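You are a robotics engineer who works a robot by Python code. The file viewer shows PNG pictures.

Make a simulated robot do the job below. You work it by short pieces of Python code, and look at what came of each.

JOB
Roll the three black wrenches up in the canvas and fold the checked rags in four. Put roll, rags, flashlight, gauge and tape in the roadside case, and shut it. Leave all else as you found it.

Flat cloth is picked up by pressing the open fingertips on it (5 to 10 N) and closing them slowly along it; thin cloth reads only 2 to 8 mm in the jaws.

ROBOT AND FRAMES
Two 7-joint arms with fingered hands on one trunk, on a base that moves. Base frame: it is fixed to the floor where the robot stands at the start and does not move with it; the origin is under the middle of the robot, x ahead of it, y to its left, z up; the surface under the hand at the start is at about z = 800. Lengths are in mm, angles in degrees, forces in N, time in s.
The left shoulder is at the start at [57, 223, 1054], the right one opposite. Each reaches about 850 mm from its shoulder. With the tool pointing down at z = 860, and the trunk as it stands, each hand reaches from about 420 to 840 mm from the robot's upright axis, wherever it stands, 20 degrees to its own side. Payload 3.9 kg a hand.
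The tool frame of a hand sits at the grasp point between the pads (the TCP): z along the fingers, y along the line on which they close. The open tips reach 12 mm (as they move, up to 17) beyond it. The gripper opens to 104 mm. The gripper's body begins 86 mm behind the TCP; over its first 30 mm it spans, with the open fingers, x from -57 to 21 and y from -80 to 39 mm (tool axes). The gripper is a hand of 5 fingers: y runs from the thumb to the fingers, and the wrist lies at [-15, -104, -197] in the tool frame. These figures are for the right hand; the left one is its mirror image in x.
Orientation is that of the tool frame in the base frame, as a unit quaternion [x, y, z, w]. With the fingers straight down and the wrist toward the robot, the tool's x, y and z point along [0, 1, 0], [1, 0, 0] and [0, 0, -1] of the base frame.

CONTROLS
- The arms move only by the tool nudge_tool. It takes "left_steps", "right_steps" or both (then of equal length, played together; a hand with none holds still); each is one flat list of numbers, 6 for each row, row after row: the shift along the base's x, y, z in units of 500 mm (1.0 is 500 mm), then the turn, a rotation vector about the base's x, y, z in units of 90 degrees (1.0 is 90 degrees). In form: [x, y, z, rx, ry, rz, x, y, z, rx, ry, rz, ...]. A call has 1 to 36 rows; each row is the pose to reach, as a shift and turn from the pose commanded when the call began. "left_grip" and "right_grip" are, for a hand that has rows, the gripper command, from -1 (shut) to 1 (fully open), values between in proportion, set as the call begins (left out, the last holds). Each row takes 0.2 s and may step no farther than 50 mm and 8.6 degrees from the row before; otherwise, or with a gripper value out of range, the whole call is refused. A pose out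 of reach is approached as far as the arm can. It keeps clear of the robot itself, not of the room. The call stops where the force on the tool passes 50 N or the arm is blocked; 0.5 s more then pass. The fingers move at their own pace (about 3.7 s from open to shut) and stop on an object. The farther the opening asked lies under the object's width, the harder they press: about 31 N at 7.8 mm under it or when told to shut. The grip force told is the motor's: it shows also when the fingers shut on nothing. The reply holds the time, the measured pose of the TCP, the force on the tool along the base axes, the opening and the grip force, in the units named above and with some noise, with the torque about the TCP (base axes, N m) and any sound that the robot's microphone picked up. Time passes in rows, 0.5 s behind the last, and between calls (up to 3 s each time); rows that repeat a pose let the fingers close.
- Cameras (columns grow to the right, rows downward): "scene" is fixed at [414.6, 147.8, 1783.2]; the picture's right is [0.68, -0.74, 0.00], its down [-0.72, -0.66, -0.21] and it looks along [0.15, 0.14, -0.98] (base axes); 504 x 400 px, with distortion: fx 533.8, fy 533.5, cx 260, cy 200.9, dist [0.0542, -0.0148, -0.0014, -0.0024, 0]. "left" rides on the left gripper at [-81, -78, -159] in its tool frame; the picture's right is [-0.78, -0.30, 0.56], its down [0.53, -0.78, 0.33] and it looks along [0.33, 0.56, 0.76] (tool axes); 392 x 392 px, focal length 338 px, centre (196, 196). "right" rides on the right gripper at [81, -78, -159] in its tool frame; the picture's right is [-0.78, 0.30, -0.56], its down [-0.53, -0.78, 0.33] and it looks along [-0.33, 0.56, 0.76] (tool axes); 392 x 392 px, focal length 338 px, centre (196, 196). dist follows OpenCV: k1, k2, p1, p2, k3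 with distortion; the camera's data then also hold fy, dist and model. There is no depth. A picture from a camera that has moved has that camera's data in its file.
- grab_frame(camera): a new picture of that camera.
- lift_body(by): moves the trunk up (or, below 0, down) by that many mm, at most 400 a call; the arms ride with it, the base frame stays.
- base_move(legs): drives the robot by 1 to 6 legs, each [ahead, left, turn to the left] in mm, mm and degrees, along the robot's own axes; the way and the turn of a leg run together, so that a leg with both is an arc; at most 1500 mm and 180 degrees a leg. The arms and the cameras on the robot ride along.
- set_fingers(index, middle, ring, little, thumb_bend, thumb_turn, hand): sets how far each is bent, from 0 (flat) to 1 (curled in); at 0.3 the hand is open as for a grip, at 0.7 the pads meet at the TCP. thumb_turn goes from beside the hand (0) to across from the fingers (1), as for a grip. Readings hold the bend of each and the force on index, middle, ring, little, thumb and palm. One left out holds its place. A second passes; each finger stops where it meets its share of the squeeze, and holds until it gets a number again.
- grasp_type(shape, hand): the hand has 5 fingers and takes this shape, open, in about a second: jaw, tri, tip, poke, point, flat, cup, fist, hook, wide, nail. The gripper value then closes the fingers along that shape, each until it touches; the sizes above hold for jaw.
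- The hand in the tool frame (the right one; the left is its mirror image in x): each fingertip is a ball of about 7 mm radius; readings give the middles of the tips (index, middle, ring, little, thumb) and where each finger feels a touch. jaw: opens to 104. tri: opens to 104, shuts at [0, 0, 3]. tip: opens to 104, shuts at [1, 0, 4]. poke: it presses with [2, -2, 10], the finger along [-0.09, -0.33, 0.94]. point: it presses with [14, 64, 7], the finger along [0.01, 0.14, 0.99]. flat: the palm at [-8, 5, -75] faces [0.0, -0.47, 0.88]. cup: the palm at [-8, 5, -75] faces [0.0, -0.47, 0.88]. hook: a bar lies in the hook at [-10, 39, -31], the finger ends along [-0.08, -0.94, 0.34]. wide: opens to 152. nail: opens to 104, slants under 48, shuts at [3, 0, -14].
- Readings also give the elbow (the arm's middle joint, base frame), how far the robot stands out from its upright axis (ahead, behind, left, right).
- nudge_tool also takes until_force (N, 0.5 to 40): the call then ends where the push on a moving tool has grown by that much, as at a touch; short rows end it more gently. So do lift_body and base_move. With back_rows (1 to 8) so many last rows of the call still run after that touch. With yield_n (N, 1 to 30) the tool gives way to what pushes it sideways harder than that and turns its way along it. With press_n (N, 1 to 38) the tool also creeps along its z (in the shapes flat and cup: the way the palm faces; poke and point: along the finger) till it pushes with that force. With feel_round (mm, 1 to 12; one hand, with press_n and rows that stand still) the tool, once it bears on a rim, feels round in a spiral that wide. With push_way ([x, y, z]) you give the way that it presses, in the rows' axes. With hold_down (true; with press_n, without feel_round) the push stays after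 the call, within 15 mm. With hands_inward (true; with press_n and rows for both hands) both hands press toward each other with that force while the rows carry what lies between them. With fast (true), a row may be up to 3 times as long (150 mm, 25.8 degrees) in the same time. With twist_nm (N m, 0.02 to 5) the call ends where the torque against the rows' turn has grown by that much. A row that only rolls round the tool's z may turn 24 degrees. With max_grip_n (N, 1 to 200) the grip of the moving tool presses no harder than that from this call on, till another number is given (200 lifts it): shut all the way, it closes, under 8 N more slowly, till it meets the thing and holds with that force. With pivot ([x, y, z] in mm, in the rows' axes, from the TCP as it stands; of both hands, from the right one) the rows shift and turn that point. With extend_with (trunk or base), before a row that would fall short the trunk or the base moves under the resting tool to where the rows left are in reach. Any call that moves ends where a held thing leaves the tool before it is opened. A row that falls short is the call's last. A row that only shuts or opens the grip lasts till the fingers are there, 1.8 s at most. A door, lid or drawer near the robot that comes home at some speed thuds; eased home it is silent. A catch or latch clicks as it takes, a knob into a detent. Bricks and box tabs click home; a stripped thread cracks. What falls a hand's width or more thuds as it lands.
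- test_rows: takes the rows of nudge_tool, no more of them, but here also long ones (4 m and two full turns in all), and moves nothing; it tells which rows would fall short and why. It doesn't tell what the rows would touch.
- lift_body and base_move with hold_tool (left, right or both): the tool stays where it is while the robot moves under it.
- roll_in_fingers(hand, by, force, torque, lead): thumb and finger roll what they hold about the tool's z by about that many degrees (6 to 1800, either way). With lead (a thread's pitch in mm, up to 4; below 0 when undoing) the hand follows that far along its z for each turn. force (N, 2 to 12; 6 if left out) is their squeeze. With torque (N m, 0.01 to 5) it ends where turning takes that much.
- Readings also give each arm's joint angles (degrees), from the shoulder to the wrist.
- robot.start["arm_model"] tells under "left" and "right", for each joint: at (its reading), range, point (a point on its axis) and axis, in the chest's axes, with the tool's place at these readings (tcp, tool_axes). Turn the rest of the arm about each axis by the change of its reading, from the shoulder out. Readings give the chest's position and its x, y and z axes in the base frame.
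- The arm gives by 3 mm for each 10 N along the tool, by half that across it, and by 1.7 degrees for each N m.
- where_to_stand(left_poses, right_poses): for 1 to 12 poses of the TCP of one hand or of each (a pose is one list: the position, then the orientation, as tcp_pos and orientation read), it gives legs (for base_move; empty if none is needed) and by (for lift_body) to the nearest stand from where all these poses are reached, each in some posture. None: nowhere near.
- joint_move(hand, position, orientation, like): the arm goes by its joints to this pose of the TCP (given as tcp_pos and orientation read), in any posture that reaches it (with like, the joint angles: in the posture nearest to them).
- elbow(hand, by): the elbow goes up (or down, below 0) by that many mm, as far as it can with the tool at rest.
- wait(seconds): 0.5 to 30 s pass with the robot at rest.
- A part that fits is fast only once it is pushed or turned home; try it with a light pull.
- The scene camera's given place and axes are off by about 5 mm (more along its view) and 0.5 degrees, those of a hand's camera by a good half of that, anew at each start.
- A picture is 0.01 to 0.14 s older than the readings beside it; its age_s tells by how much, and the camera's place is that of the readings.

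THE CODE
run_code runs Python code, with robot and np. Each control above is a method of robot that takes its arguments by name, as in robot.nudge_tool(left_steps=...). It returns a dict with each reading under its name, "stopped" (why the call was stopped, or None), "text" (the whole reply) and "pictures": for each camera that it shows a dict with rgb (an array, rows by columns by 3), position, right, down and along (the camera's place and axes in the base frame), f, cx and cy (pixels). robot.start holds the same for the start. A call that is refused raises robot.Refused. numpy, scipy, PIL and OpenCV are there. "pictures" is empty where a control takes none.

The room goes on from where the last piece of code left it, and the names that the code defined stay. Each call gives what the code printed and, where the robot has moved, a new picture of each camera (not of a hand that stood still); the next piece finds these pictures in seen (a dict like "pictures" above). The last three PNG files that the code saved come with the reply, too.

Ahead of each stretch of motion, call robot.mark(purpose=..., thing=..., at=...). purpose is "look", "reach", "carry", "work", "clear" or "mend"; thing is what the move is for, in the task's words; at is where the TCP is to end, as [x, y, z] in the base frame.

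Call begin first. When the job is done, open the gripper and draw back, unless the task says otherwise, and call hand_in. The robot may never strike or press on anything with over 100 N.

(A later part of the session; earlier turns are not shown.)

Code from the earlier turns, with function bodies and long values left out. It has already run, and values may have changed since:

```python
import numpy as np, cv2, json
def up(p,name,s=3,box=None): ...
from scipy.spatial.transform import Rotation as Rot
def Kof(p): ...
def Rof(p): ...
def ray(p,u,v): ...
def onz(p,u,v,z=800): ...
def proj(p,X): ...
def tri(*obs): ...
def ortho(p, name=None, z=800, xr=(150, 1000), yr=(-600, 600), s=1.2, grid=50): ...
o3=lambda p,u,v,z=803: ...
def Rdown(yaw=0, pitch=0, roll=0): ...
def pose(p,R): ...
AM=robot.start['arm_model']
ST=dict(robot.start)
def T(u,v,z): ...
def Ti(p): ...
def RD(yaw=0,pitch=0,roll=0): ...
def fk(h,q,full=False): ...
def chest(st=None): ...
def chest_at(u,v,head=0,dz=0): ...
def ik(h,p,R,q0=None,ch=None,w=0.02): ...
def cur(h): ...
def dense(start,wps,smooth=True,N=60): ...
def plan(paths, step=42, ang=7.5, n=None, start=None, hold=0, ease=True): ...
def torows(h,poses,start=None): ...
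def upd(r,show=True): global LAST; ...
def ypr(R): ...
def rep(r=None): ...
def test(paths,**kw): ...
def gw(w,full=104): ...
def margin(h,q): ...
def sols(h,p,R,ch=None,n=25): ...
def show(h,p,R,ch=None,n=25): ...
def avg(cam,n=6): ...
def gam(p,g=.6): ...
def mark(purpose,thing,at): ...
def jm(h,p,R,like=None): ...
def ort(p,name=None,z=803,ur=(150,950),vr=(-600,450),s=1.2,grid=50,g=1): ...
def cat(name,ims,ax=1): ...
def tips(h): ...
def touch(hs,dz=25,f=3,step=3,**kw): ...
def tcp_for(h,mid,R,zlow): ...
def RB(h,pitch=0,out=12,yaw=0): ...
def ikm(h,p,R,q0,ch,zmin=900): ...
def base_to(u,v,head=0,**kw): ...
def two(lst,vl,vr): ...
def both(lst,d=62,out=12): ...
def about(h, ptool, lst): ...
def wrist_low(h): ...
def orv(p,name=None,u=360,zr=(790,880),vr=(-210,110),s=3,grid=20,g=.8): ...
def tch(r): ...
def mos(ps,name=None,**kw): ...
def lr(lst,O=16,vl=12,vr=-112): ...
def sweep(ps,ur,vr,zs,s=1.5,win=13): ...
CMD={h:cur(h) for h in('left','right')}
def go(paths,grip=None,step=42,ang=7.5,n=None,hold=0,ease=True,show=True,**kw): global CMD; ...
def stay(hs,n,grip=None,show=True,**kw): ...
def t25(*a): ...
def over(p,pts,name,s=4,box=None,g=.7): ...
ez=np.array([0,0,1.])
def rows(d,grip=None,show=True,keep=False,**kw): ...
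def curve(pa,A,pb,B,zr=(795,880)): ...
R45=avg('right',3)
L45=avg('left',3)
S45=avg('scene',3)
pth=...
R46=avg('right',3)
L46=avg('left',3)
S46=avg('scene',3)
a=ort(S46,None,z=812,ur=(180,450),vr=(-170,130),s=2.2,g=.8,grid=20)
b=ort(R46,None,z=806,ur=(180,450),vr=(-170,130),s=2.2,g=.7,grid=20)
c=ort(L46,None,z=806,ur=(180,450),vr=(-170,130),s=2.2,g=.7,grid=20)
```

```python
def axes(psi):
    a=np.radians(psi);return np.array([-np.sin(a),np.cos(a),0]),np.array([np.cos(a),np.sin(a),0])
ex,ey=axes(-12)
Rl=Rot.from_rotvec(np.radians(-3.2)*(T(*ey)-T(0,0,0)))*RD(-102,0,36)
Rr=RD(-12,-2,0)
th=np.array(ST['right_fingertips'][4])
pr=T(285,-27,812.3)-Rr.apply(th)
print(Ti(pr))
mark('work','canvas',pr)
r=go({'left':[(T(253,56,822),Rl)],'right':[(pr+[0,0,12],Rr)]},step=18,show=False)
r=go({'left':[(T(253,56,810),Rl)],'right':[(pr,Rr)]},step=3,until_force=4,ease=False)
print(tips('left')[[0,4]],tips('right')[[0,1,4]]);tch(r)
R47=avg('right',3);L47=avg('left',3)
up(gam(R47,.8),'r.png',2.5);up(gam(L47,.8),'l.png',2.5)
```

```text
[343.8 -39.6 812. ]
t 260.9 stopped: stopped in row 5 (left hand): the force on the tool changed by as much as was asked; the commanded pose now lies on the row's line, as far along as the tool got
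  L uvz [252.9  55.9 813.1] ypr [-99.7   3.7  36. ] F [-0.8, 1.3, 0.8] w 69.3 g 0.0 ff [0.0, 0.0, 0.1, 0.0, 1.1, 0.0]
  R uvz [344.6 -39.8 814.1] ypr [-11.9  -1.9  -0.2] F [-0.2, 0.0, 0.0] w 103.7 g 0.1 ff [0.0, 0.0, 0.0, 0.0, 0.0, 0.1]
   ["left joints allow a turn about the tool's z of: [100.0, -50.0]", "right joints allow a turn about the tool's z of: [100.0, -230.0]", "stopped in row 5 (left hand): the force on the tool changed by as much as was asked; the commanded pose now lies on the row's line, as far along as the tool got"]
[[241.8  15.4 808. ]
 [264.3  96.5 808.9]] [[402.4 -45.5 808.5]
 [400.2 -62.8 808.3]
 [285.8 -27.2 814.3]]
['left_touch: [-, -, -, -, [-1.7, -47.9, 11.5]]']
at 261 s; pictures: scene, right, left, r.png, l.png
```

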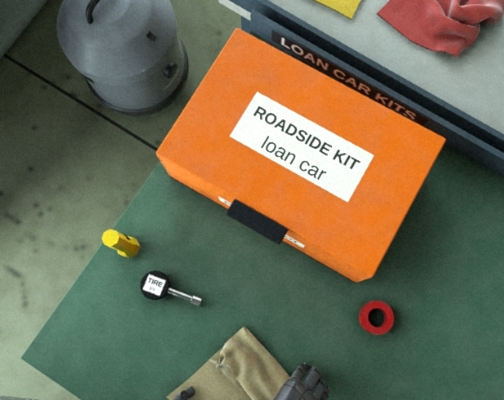

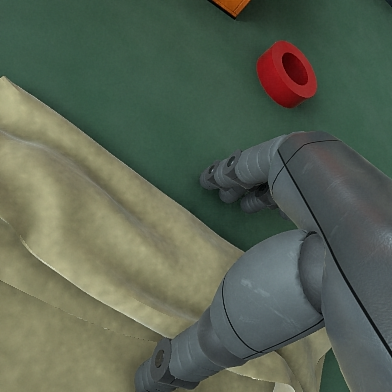

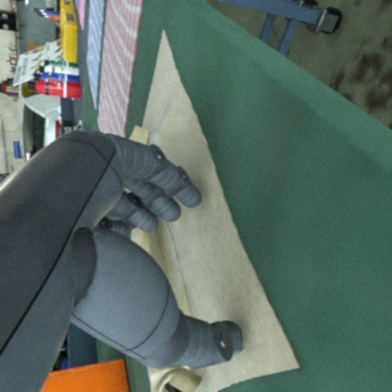

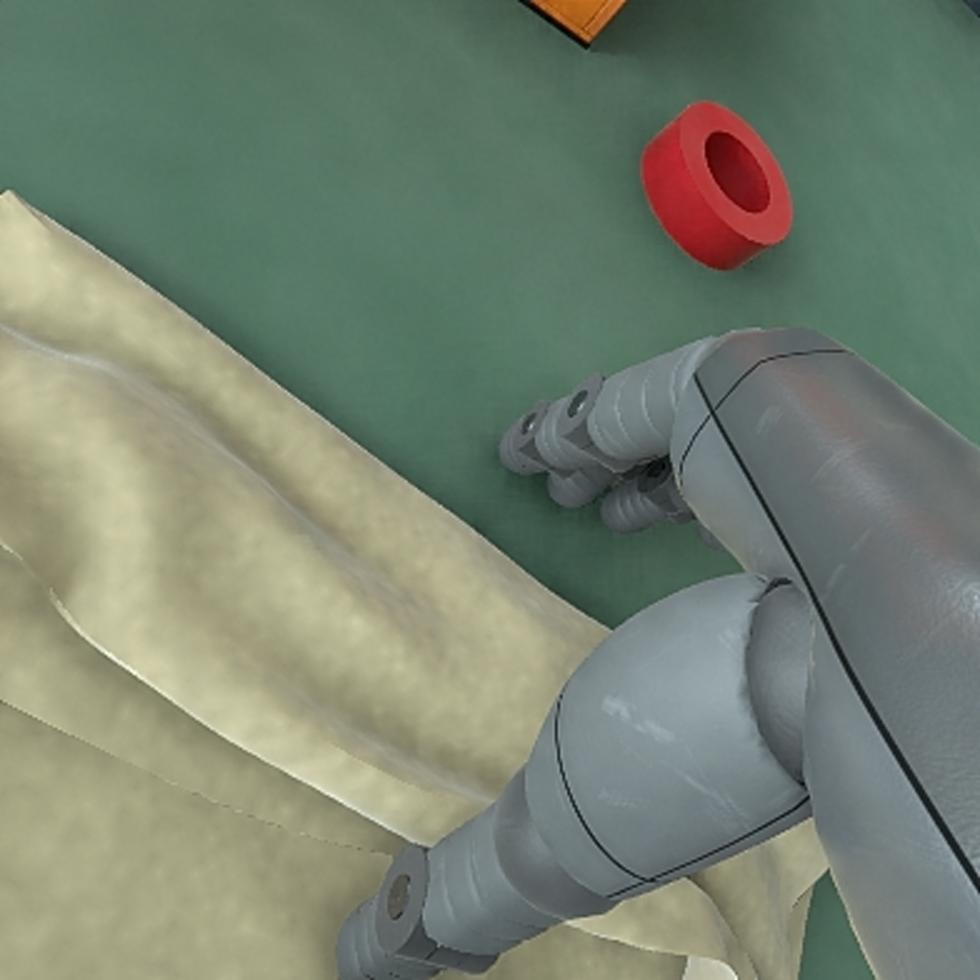

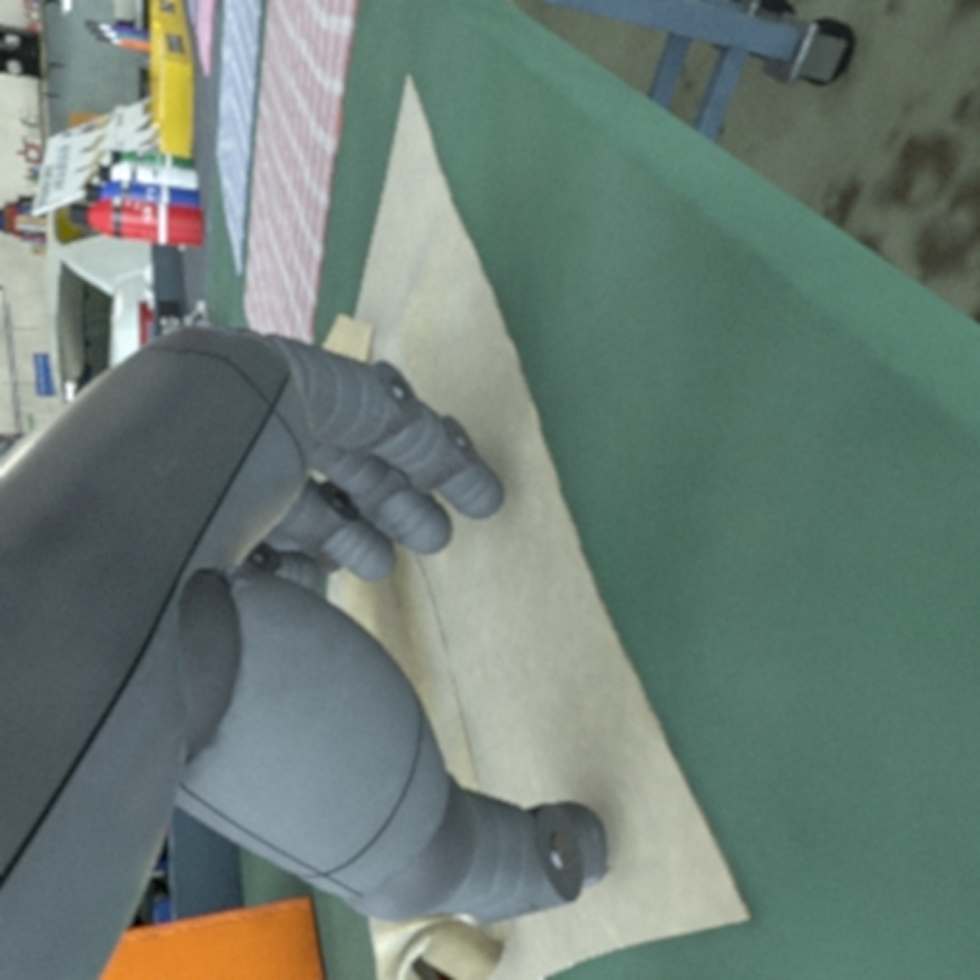

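```python
Rr=RD(-12,0,0)
pl=Ti(cur('left')[0]);pu=Ti(cur('right')[0])
r=rows({'left':[(T(*(pl-1.2*ez)),Rl),(T(*(pl-2.3*ez)),Rl)],'right':[(T(*(pu-.2*ez)),RD(-12,-1,0)),(T(*(pu-.3*ez)),Rr)]},show=False)
print(ST['left_ft_force'],tips('right')[[0,4]])
pu=Ti(cur('right')[0]);pu[2]=814.6
r=go({'right':[(T(*(pu+42*ey)),Rr)]},grip={'right':gw(66)},step=5,ease=False,until_force=4)
print(tips('left')[[0,4]],tips('right')[[0,1,4]]);tch(r)
R48=avg('right',3);L48=avg('left',3);S48=avg('scene',3)
up(gam(R48,.8),'r.png',2.5);up(gam(L48,.8),'l.png',2.5)
a=ort(S48,None,z=812,ur=(220,490),vr=(-170,130),s=2.2,g=.8,grid=20)
b=ort(R48,None,z=806,ur=(220,490),vr=(-170,130),s=2.2,g=.7,grid=20)
c=ort(L48,None,z=806,ur=(220,490),vr=(-170,130),s=2.2,g=.7,grid=20)
cat('o.png',[a,b,c])
```

```text
[-1.5, 0.9, 5.1] [[401.8 -46.  810.6]
 [285.1 -27.5 812.2]]
t 264.0 stopped: None
  L uvz [253.   55.8 813.7] ypr [-99.8   3.8  36.3] F [-0.4, 1.1, 6.5] w 71.4 g 0.0 ff [0.0, 0.0, 0.0, 0.1, 7.1, 0.0]
  R uvz [384.8 -48.8 814.6] ypr [-12.  -0.   0.] F [-1.2, 0.0, 0.1] w 66.6 g 0.1 ff [0.0, 0.0, 0.0, 0.0, 0.0, 0.0]
   ["right joints allow a turn about the tool's z of: [110.0, -180.0]"]
[[241.9  15.3 808.6]
 [263.5  97.  808.7]] [[424.7 -51.1 809.6]
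 [421.9 -67.6 810.7]
 [343.4 -40.4 811.4]]
['left_touch: [-, -, -, -, [-3.3, -47.5, 11.2]]']
at 264 s; pictures: scene, right, r.png, l.png, o.png
```

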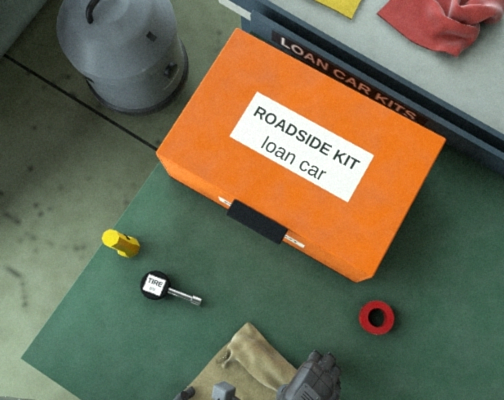

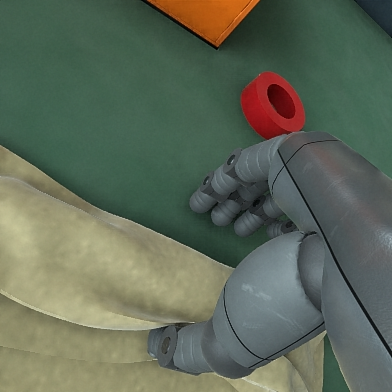

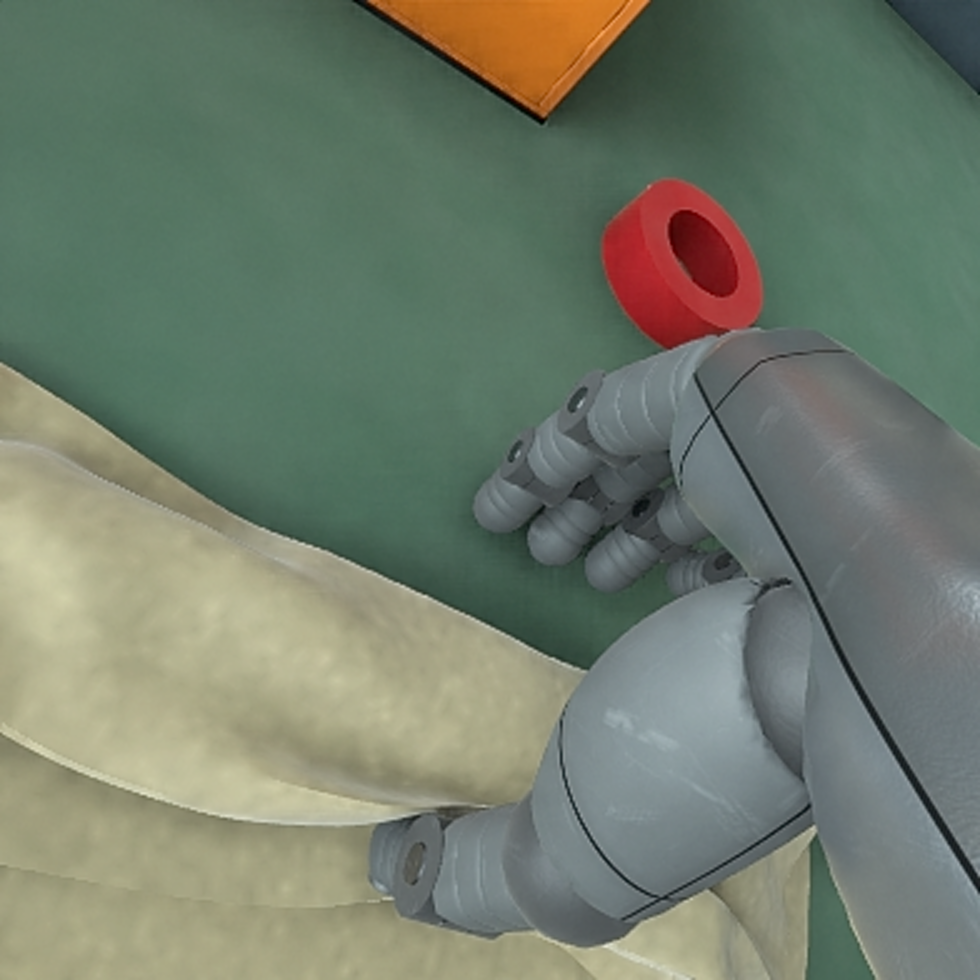

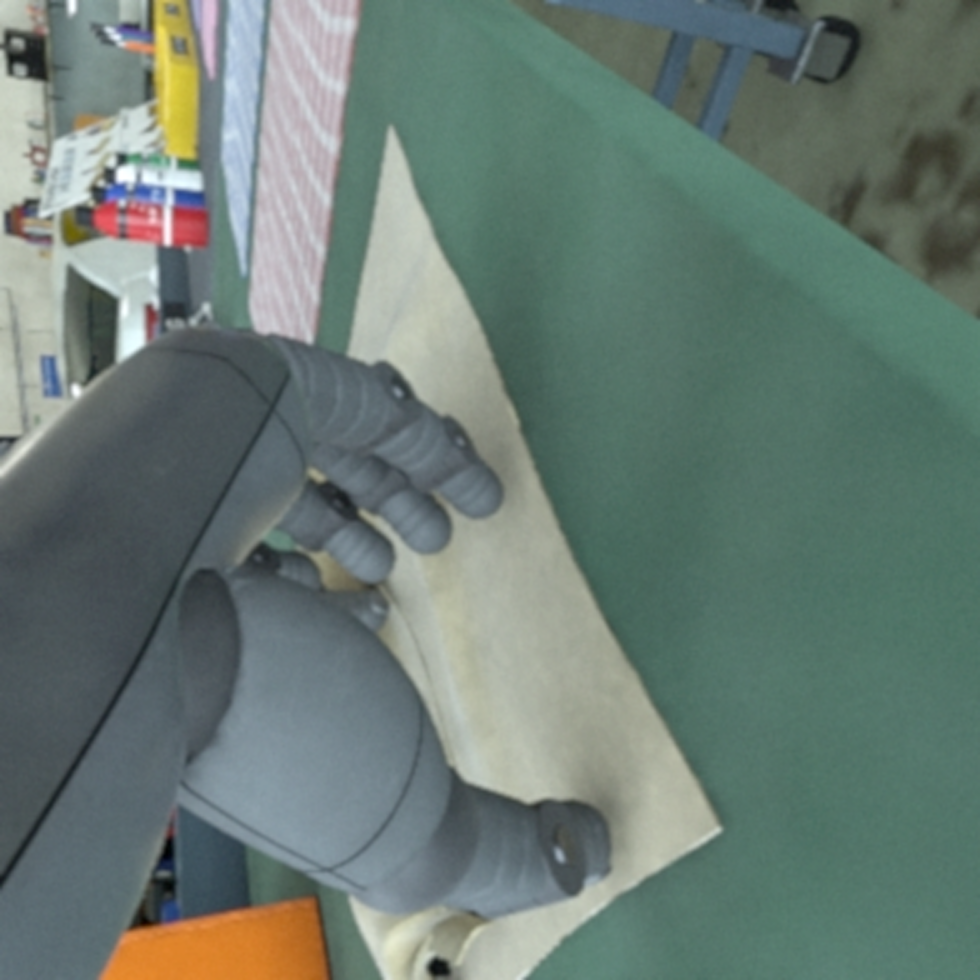

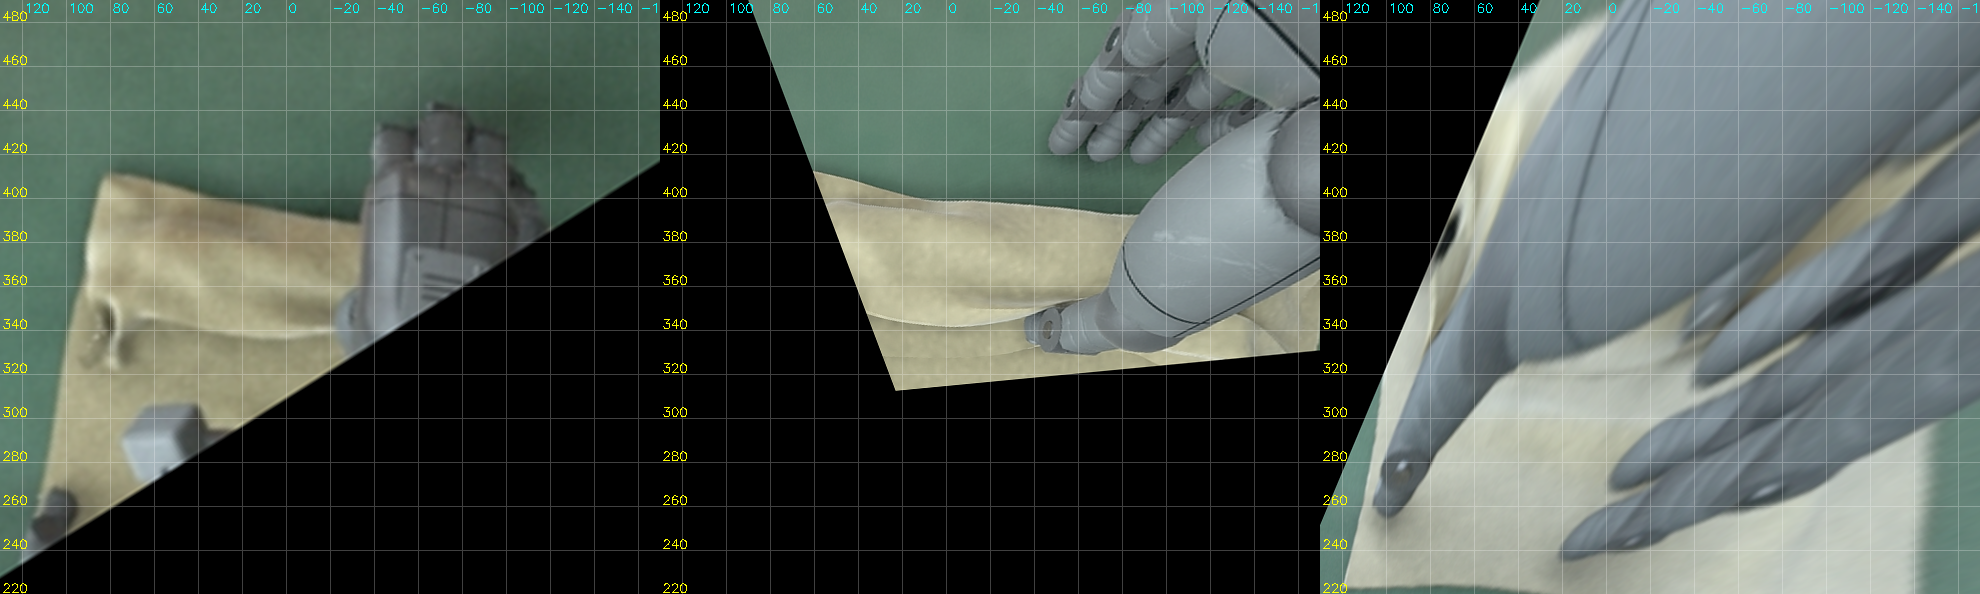

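```python
for nm,(x,y) in dict(nr=(392,127),e1=(440,252),e2=(520,425),e3=(600,610),nl=(720,828),le=(530,975)).items(): print(nm,Ti(onz(L48,x/2.5,y/2.5,802)))
print('before',[Ti(onz(L47,x/2.5,y/2.5,802)) for x,y in[(409,77),(520,355),(640,670),(748,916)]])
zs=np.arange(798,846,1.)
def corr(p,du,dv):
    q=dict(p);q['position']=np.array(p['position'])+T(du,dv,0)-T(0,0,0);return q
Z,Q=sweep([R48,corr(S48,5,-8)],(310,420),(-40,70),zs,win=15)
for u in range(410,315,-8): print(u,[ (int(Z[int((420-u)*1.5),int((70-v)*1.5)]),round(float(Q[int((420-u)*1.5),int((70-v)*1.5)]),1)) for v in (40,25,10,-5,-20)])
up(gam(L48,.7),'l.png',8,box=(110,300,260,392));up(S48,'s.png',8,box=(180,310,320,400))
```

```text
nr [ 200.8 -149.   802. ]
e1 [213.9 -70.6 802. ]
e2 [221.8  11.7 802. ]
e3 [228.9  67.6 802. ]
nl [228.3 116.8 802. ]
le [323.8  99.7 802. ]
before [array([ 179.5, -134.9,  802. ]), array([207.2,   2.1, 802. ]), array([225.8,  85.5, 802. ]), array([231.8, 129.4, 802. ])]
410 [(803, 0.9), (803, 0.9), (801, 0.9), (806, 0.8), (810, 0.9)]
402 [(804, 0.7), (804, 0.7), (802, 0.9), (806, 0.8), (811, 0.9)]
394 [(809, 0.3), (825, 0.5), (803, 0.5), (807, 0.8), (811, 0.9)]
386 [(821, 0.1), (824, 0.6), (838, 0.5), (809, 0.4), (812, 0.8)]
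378 [(822, 0.4), (823, 0.5), (819, 0.6), (821, 0.5), (820, 0.5)]
370 [(817, 0.4), (813, 0.7), (824, 0.5), (820, 0.8), (822, 0.8)]
362 [(798, 0.2), (814, 0.5), (815, 0.6), (815, 0.8), (816, 0.8)]
354 [(798, -0.0), (809, 0.5), (811, 0.9), (816, 0.9), (818, 0.9)]
346 [(809, 0.2), (810, 0.6), (811, 0.9), (814, 0.9), (818, 0.9)]
338 [(798, 0.1), (813, 0.4), (812, 0.9), (813, 0.9), (815, 0.7)]
330 [(827, -0.1), (814, 0.2), (813, 0.5), (813, 0.7), (798, 0.1)]
322 [(805, 0.1), (805, 0.2), (798, 0.3), (839, 0.5), (798, 0.1)]
at 264 s; pictures: l.png, s.png
```

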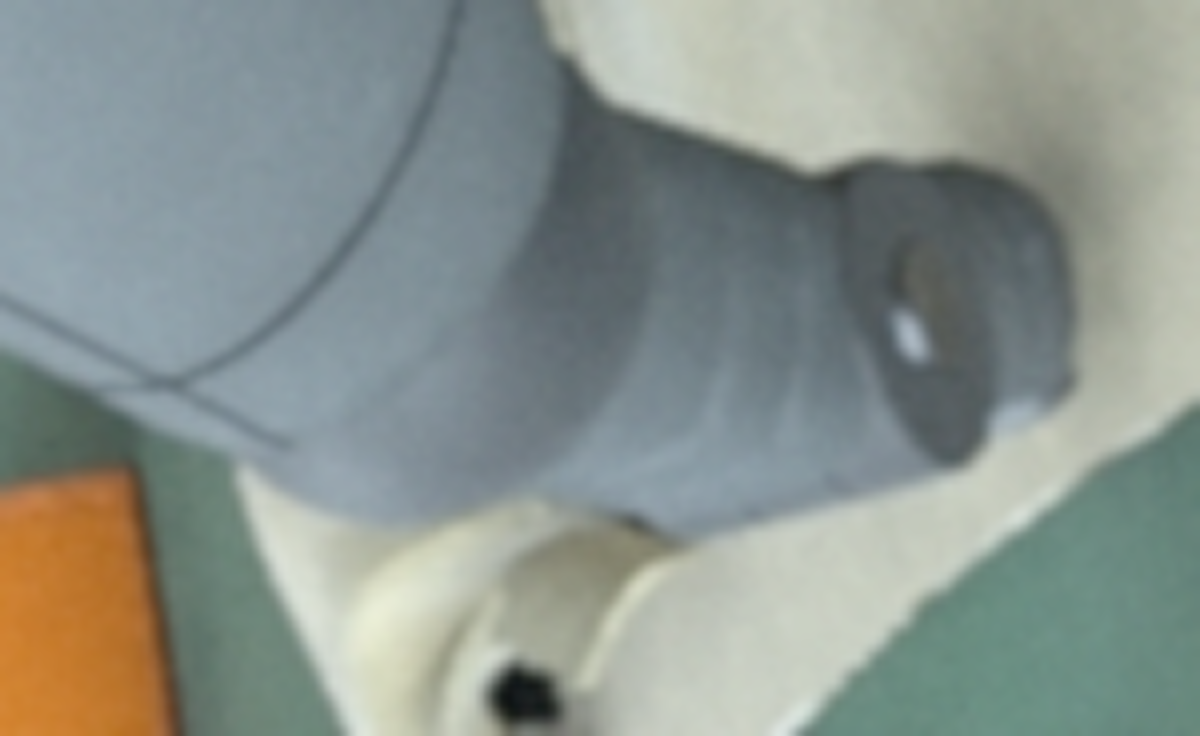

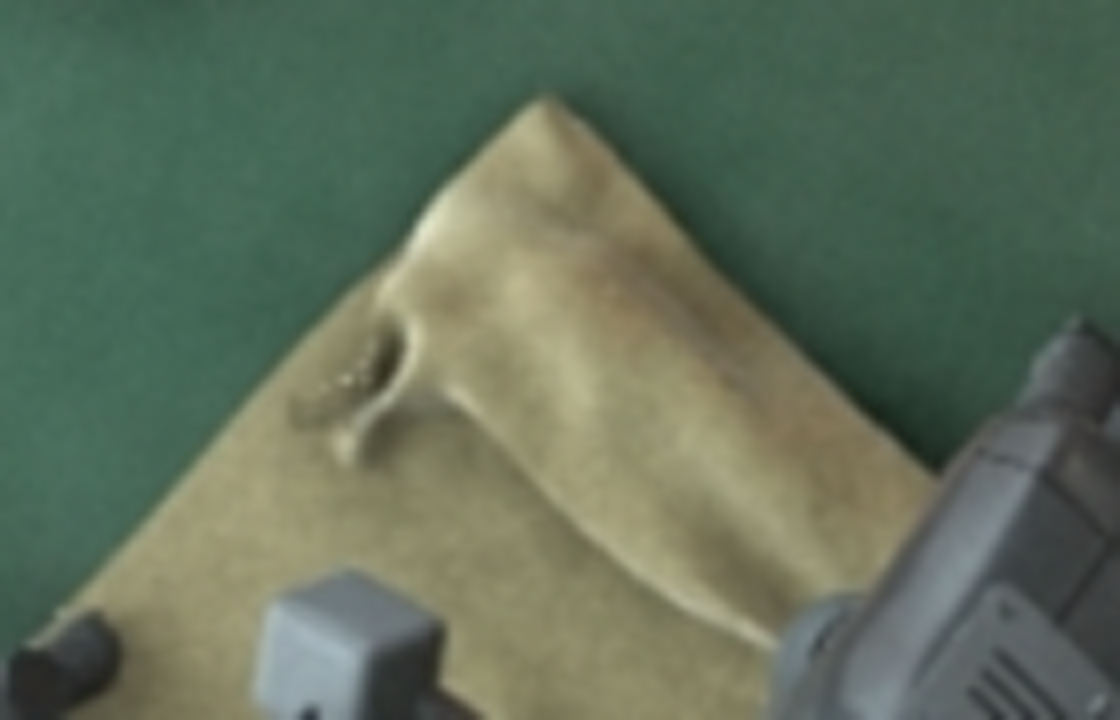

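```python
pc,Rc=CMD['left'];tb=T(*tips('left')[4])
Q_=Rot.from_rotvec(np.radians(2.2)*(T(*ey)-T(0,0,0)))
r=rows({'left':[(tb+Q_.apply(pc-tb)-[0,0,.3],Q_*Rc)]*2},keep=True)
print(tips('left')[[0,4]])
ex,ey=axes(-8);Rr=RD(-9,0,0)
pu=Ti(cur('right')[0]);pu[2]=815
r=go({'right':[(T(*(pu+19*ey)),Rr)]},grip={'right':gw(56)},step=4,ease=False,until_force=3.5)
print(tips('left')[[0,4]],tips('right')[[0,1,4]]);tch(r)
R49=avg('right',3);L49=avg('left',3);S49=avg('scene',3)
up(gam(R49,.8),'r.png',2.5);up(gam(L49,.8),'l.png',2.5)
a=ort(corr(S49,5,-8),None,z=812,ur=(260,490),vr=(-170,130),s=3,g=.8,grid=20)
b=ort(R49,None,z=810,ur=(260,490),vr=(-170,130),s=3,g=.7,grid=20)
cat('o.png',[a,b])
```

```text
t 264.9 stopped: None
  L uvz [252.8  55.  813.4] ypr [-101.5    1.4   36.7] F [-1.1, 1.6, 9.5] w 69.9 g 0.0 ff [4.5, 0.0, 0.1, 0.0, 5.5, 0.0]
  R uvz [384.7 -48.8 814.7] ypr [-12.    0.2   0. ] F [-0.9, 0.0, -0.1] w 69.3 g 0.1 ff [0.0, 0.0, 0.0, 0.0, 0.0, 0.0]
   ["left joints allow a turn about the tool's z of: [230.0, -50.0]"]
[[242.4  13.6 807.6]
 [261.6  96.2 809.3]]
t 266.4 stopped: None
  L uvz [252.8  55.3 813.4] ypr [-101.     1.9   36.5] F [-1.5, 2.2, 9.8] w 68.9 g 0.0 ff [7.3, 0.0, 0.2, 0.0, 3.2, 0.0]
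  R uvz [403.8 -51.5 814.8] ypr [-9.3 -0.2 -0.3] F [-0.3, 0.0, 0.0] w 55.4 g 0.0 ff [0.0, 0.0, 0.0, 0.0, 0.0, 0.0]
   ["right joints allow a turn about the tool's z of: [100.0, -150.0]"]
[[241.8  14.1 807.9]
 [261.4  96.5 809. ]] [[440.  -51.3 810.4]
 [435.9 -68.8 810.8]
 [367.8 -45.9 812.3]]
['left_touch: [[-9.0, 45.3, 10.2], -, -, -, [-5.0, -47.8, 11.2]]']
at 266 s; pictures: scene, right, r.png, l.png, o.png
```

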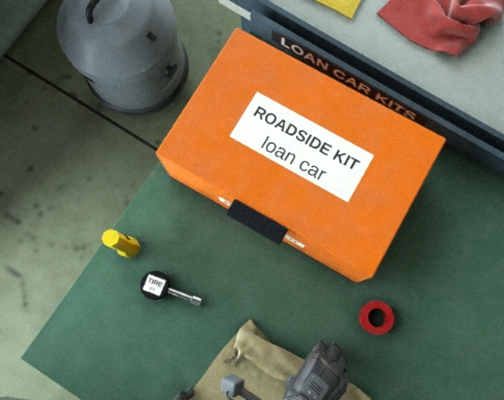

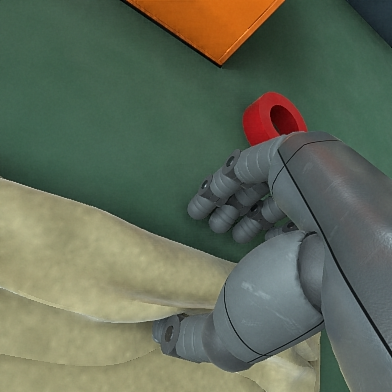

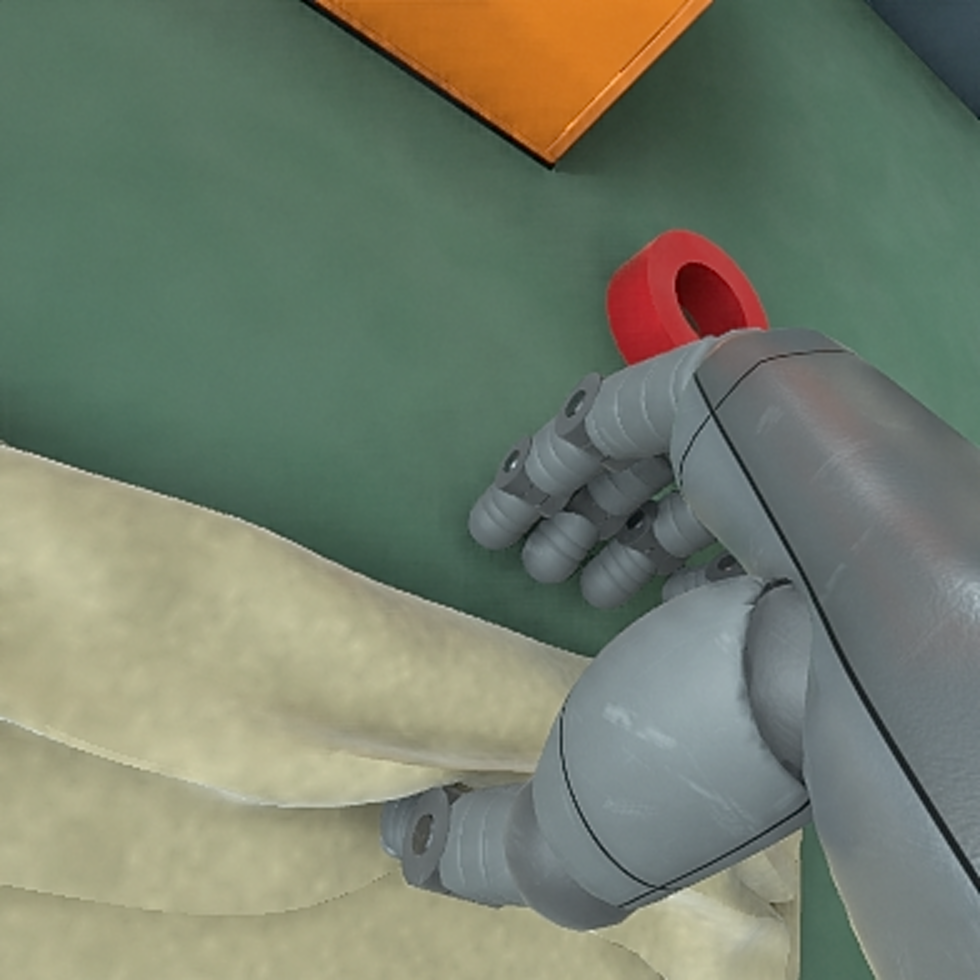

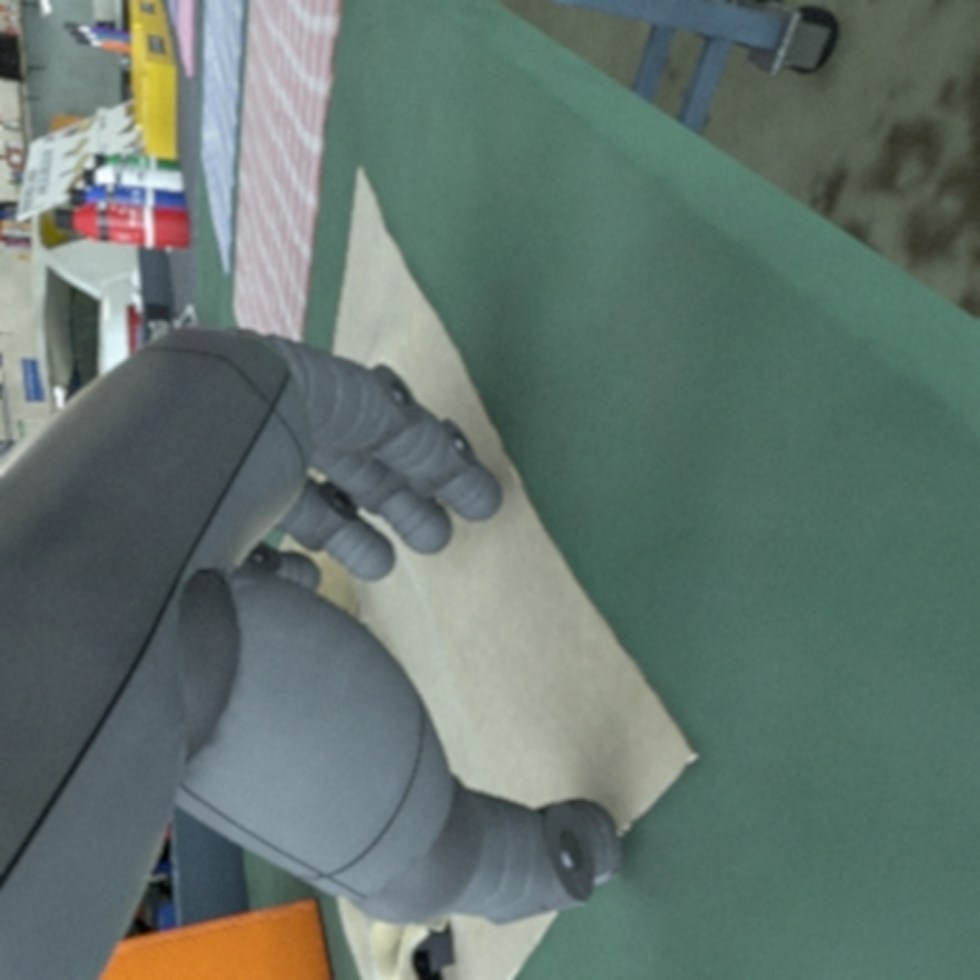

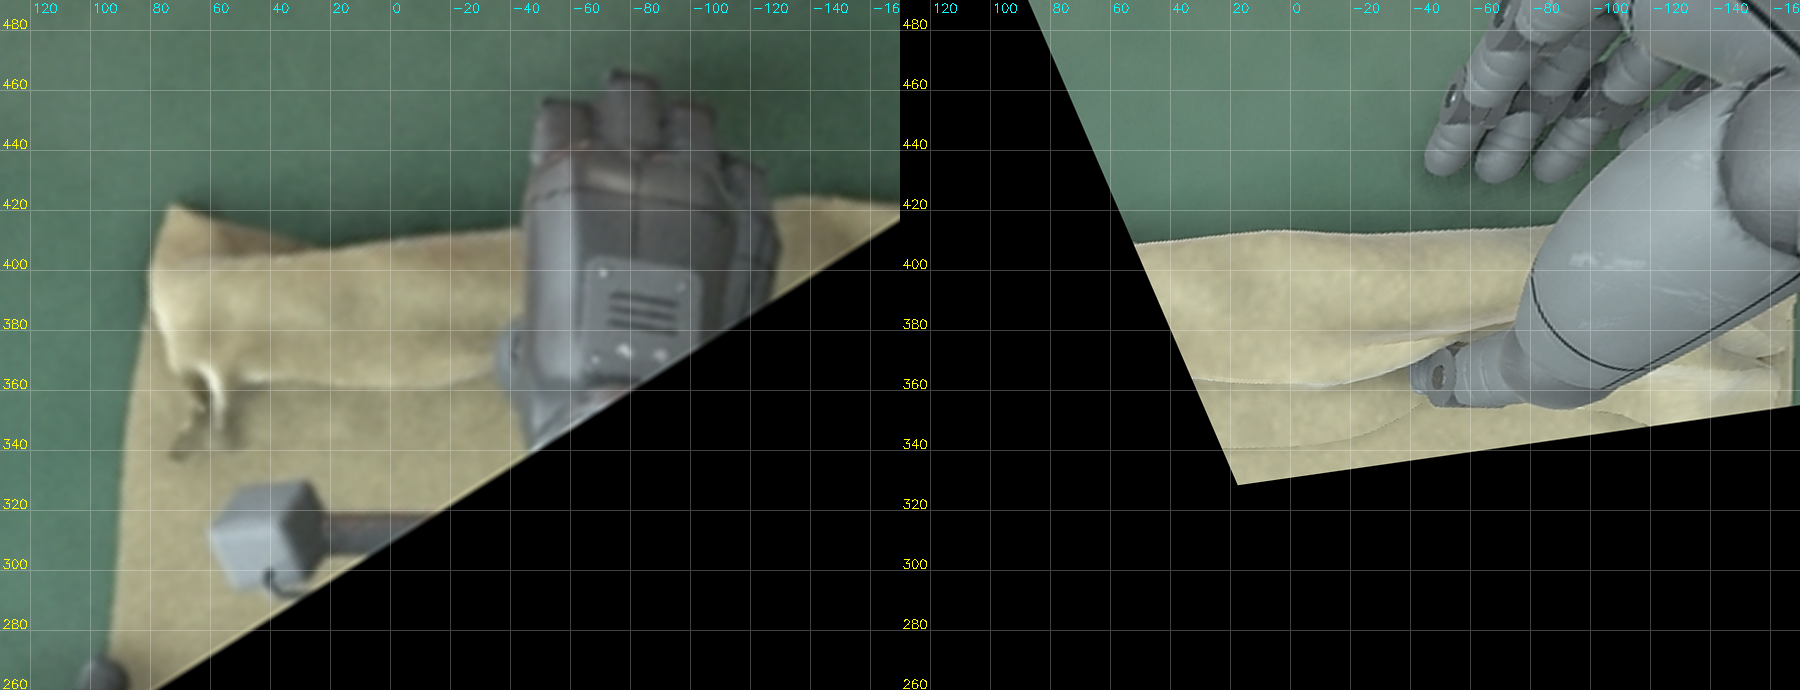

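```python
for nm,(x,y) in dict(nr=(360,168),e2=(520,480),nl=(697,757)).items(): print(nm,Ti(onz(L49,x/2.5,y/2.5,802)))
print(AM['left']['range']);print(AM['right']['range'])
for h,v in(('left',2),('right',-56)):
  for u in (400,360,320):
    for pt in (-55,-45,45,52):
        p=T(u,v,828);R=RD(2,pt,0)
        q0={'left':[88,10,-60,60,-60,-80,-80],'right':ST['right_joint angles']}[h]
        s=sols(h,p,R,None,14)
        s=[x for x in s if x[0][5]<0]
        s.sort(key=lambda x:-margin(h,x[0]).min())
        print(h,u,pt,len(s),[(x[0].round(0).tolist(),Ti(x[1]).round(0).tolist(),margin(h,x[0]).min().round(0)) for x in s[:1]])
print(ST['left_joint angles'],ST['right_joint angles'])
```

```text
nr [ 221.2 -163.9  802. ]
e2 [230.4  22.  802. ]
nl [225.3 105.1 802. ]
[[-66.0, 170.0], [-23.0, 147.0], [-147.0, 147.0], [2.0, 144.0], [-164.0, 164.0], [-115.0, 115.0], [-172.0, 172.0]]
[[-66.0, 170.0], [-23.0, 147.0], [-147.0, 147.0], [2.0, 144.0], [-164.0, 164.0], [-115.0, 115.0], [-172.0, 172.0]]
left 400 -55 7 [([97.0, -1.0, -93.0, 26.0, 100.0, -103.0, 30.0], [224.0, 143.0, 1041.0], np.float64(12.0))]
left 400 -45 4 [([104.0, 8.0, -104.0, 50.0, 107.0, -89.0, 42.0], [224.0, 200.0, 1075.0], np.float64(26.0))]
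left 400 45 4 [([78.0, 28.0, -99.0, 116.0, -17.0, -92.0, 98.0], [175.0, 308.0, 943.0], np.float64(23.0))]
left 400 52 3 [([37.0, 21.0, -58.0, 114.0, -45.0, -70.0, 69.0], [54.0, 272.0, 783.0], np.float64(30.0))]
left 360 -55 1 [([85.0, 7.0, -64.0, 52.0, 77.0, -113.0, 45.0], [218.0, 196.0, 984.0], np.float64(2.0))]
left 360 -45 1 [([94.0, 16.0, -83.0, 66.0, 90.0, -98.0, 53.0], [218.0, 240.0, 1028.0], np.float64(17.0))]
left 360 45 4 [([52.0, 27.0, -74.0, 123.0, -32.0, -89.0, 76.0], [104.0, 304.0, 835.0], np.float64(21.0))]
left 360 52 7 [([12.0, 3.0, -37.0, 121.0, -53.0, -51.0, 47.0], [-69.0, 178.0, 727.0], np.float64(23.0))]
left 320 -55 2 [([100.0, 16.0, -97.0, 68.0, 108.0, -95.0, 53.0], [218.0, 243.0, 1057.0], np.float64(20.0))]
left 320 -45 2 [([106.0, 20.0, -103.0, 79.0, 105.0, -85.0, 59.0], [211.0, 263.0, 1087.0], np.float64(30.0))]
left 320 45 6 [([8.0, 1.0, -38.0, 129.0, -48.0, -59.0, 37.0], [-92.0, 165.0, 726.0], np.float64(15.0))]
left 320 52 7 [([26.0, 21.0, -60.0, 127.0, -54.0, -75.0, 64.0], [-1.0, 273.0, 758.0], np.float64(17.0))]
right 400 -55 0 []
right 400 -45 3 [([105.0, -2.0, -110.0, 40.0, 114.0, -88.0, 37.0], [223.0, -245.0, 1079.0], np.float64(21.0))]
right 400 45 3 [([50.0, 19.0, -68.0, 112.0, -31.0, -78.0, 71.0], [109.0, -361.0, 818.0], np.float64(32.0))]
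right 400 52 3 [([70.0, 22.0, -94.0, 111.0, -30.0, -88.0, 94.0], [166.0, -380.0, 898.0], np.float64(27.0))]
right 360 -55 4 [([103.0, -1.0, -108.0, 42.0, 117.0, -95.0, 39.0], [224.0, -250.0, 1069.0], np.float64(20.0))]
right 360 -45 2 [([112.0, 4.0, -118.0, 59.0, 121.0, -80.0, 45.0], [219.0, -277.0, 1116.0], np.float64(27.0))]
right 360 45 6 [([57.0, 22.0, -80.0, 119.0, -30.0, -89.0, 78.0], [129.0, -377.0, 845.0], np.float64(25.0))]
right 360 52 4 [([34.0, 16.0, -62.0, 117.0, -49.0, -72.0, 66.0], [40.0, -346.0, 767.0], np.float64(27.0))]
right 320 -55 4 [([107.0, 5.0, -112.0, 60.0, 121.0, -88.0, 47.0], [223.0, -286.0, 1093.0], np.float64(27.0))]
right 320 -45 4 [([109.0, 10.0, -108.0, 73.0, 111.0, -82.0, 56.0], [219.0, -314.0, 1102.0], np.float64(33.0))]
right 320 45 6 [([41.0, 18.0, -70.0, 125.0, -40.0, -86.0, 66.0], [68.0, -359.0, 787.0], np.float64(19.0))]
right 320 52 6 [([5.0, -3.0, -40.0, 123.0, -59.0, -46.0, 43.0], [-113.0, -241.0, 727.0], np.float64(20.0))]
[43.0, 54.9, -42.1, 133.9, 68.8, -56.2, -52.2] [110.7, 12.1, -111.5, 93.5, 61.7, -72.8, 99.2]
at 266 s; pictures: none, as the robot has not moved
```

```python
def spheres(h,p,R):
    m=np.array([1 if h=='right' else -1,1,1.])
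    cam=[((81,-78,-159),26),((50,-84,-167),14)]
    body=[((-15,-104,-197),48),((-17,-60,-145),40),((-17,-15,-103),42),((-10,-45,-75),32),((-17,32,-70),32),((-10,35,-30),25),((-5,-35,-30),20)]
    f=lambda L:[(p+R.apply(np.array(c)*m),r) for c,r in L]
    return f(cam),f(body)
def clear2(pl,pr):
    cl,bl=spheres('left',*pl);cr,br=spheres('right',*pr)
    d=lambda A,B:min(np.linalg.norm(a-b)-ra-rb for a,ra in A for b,rb in B)
    return round(min(d(cl,cr+br),d(cr,bl))),round(d(bl,br))
def chk(paths,**kw):
    pl=plan(paths,**kw);n=len(list(pl.values())[0])
    g=lambda h,i: pl[h][i] if h in pl else cur(h)
    print('cam/body clearance',[clear2(g('left',i),g('right',i)) for i in range(n)])
    r=robot.test_rows(**{h+'_steps':torows(h,pl[h][:36]) for h in pl});print(n,'rows:',r['text'].split('\n')[0])
tb=tips('right')[4];print(tb)
ex,ey=axes(2)
Rg=RD(2,-3.5,0)
pg=T(tb[0],tb[1],812.3)-Rg.apply([0,-24,3.3]);print(Ti(pg))
pu=cur('right')[0]
pth={'right':[((pu+pg)/2,RD(-3,-2,0)),(pg,Rg),(pg,Rg)],
     'left':[(T(250,75,850),RD(-100,0,32)),(T(265,135,885),RD(-85,-3,22)),(T(310,175,900),RD(-60,-10,10))]}
chk(pth)
```

```text
[367.8 -45.9 812.3]
[392.  -45.1 814.1]
cam/body clearance [(73, 85), (54, 81), (40, 86), (35, 97), (35, 105), (37, 113), (41, 121), (48, 130), (50, 132)]
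9 rows: every row is in reach
at 266 s; pictures: scene
```

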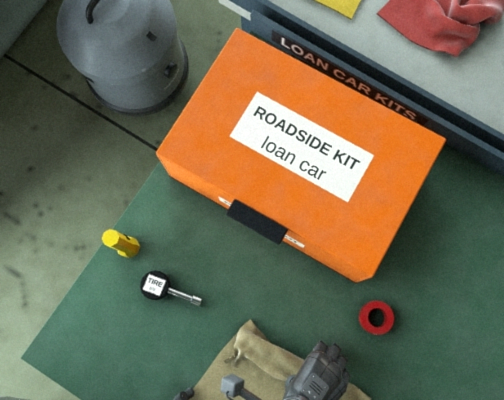

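```python
mark('work','canvas roll',pg)
r=go(pth,grip={'right':-1,'left':gw(52)},max_grip_n=24,hold=2)
print(tips('right'));tch(r)
R50=avg('right',3);L50=avg('left',3);S50=avg('scene',3)
up(gam(R50,.8),'r.png',2.5);up(gam(L50,.8),'l.png',2.5);up(S50,'s.png',6,box=(170,290,400,400))
```

```text
t 269.0 stopped: None
  L uvz [309.9 174.6 900. ] ypr [-60.   -9.8  10.1] F [-1.0, 0.7, -0.1] w 51.7 g 0.0 ff [0.0, 0.0, 0.0, 0.1, 0.1, 0.0]
  R uvz [393.4 -44.7 817.2] ypr [ 2.1 -3.4  0. ] F [1.8, -0.1, 5.9] w 15.8 g 5.1 ff [0.1, 0.2, 0.0, 0.0, 0.6, 0.1]
   ["left joints allow a turn about the tool's z of: [170.0, -160.0]", "right joints allow a turn about the tool's z of: [110.0, -140.0]"]
[[407.  -39.2 812.7]
 [405.  -56.2 812.9]
 [402.4 -72.4 815.8]
 [402.8 -87.  829. ]
 [366.6 -45.5 815.2]]
['right_touch: [-, -, -, -, [-0.1, -20.7, 8.6]]']
at 269 s; pictures: scene, right, left, r.png, l.png, s.png
```

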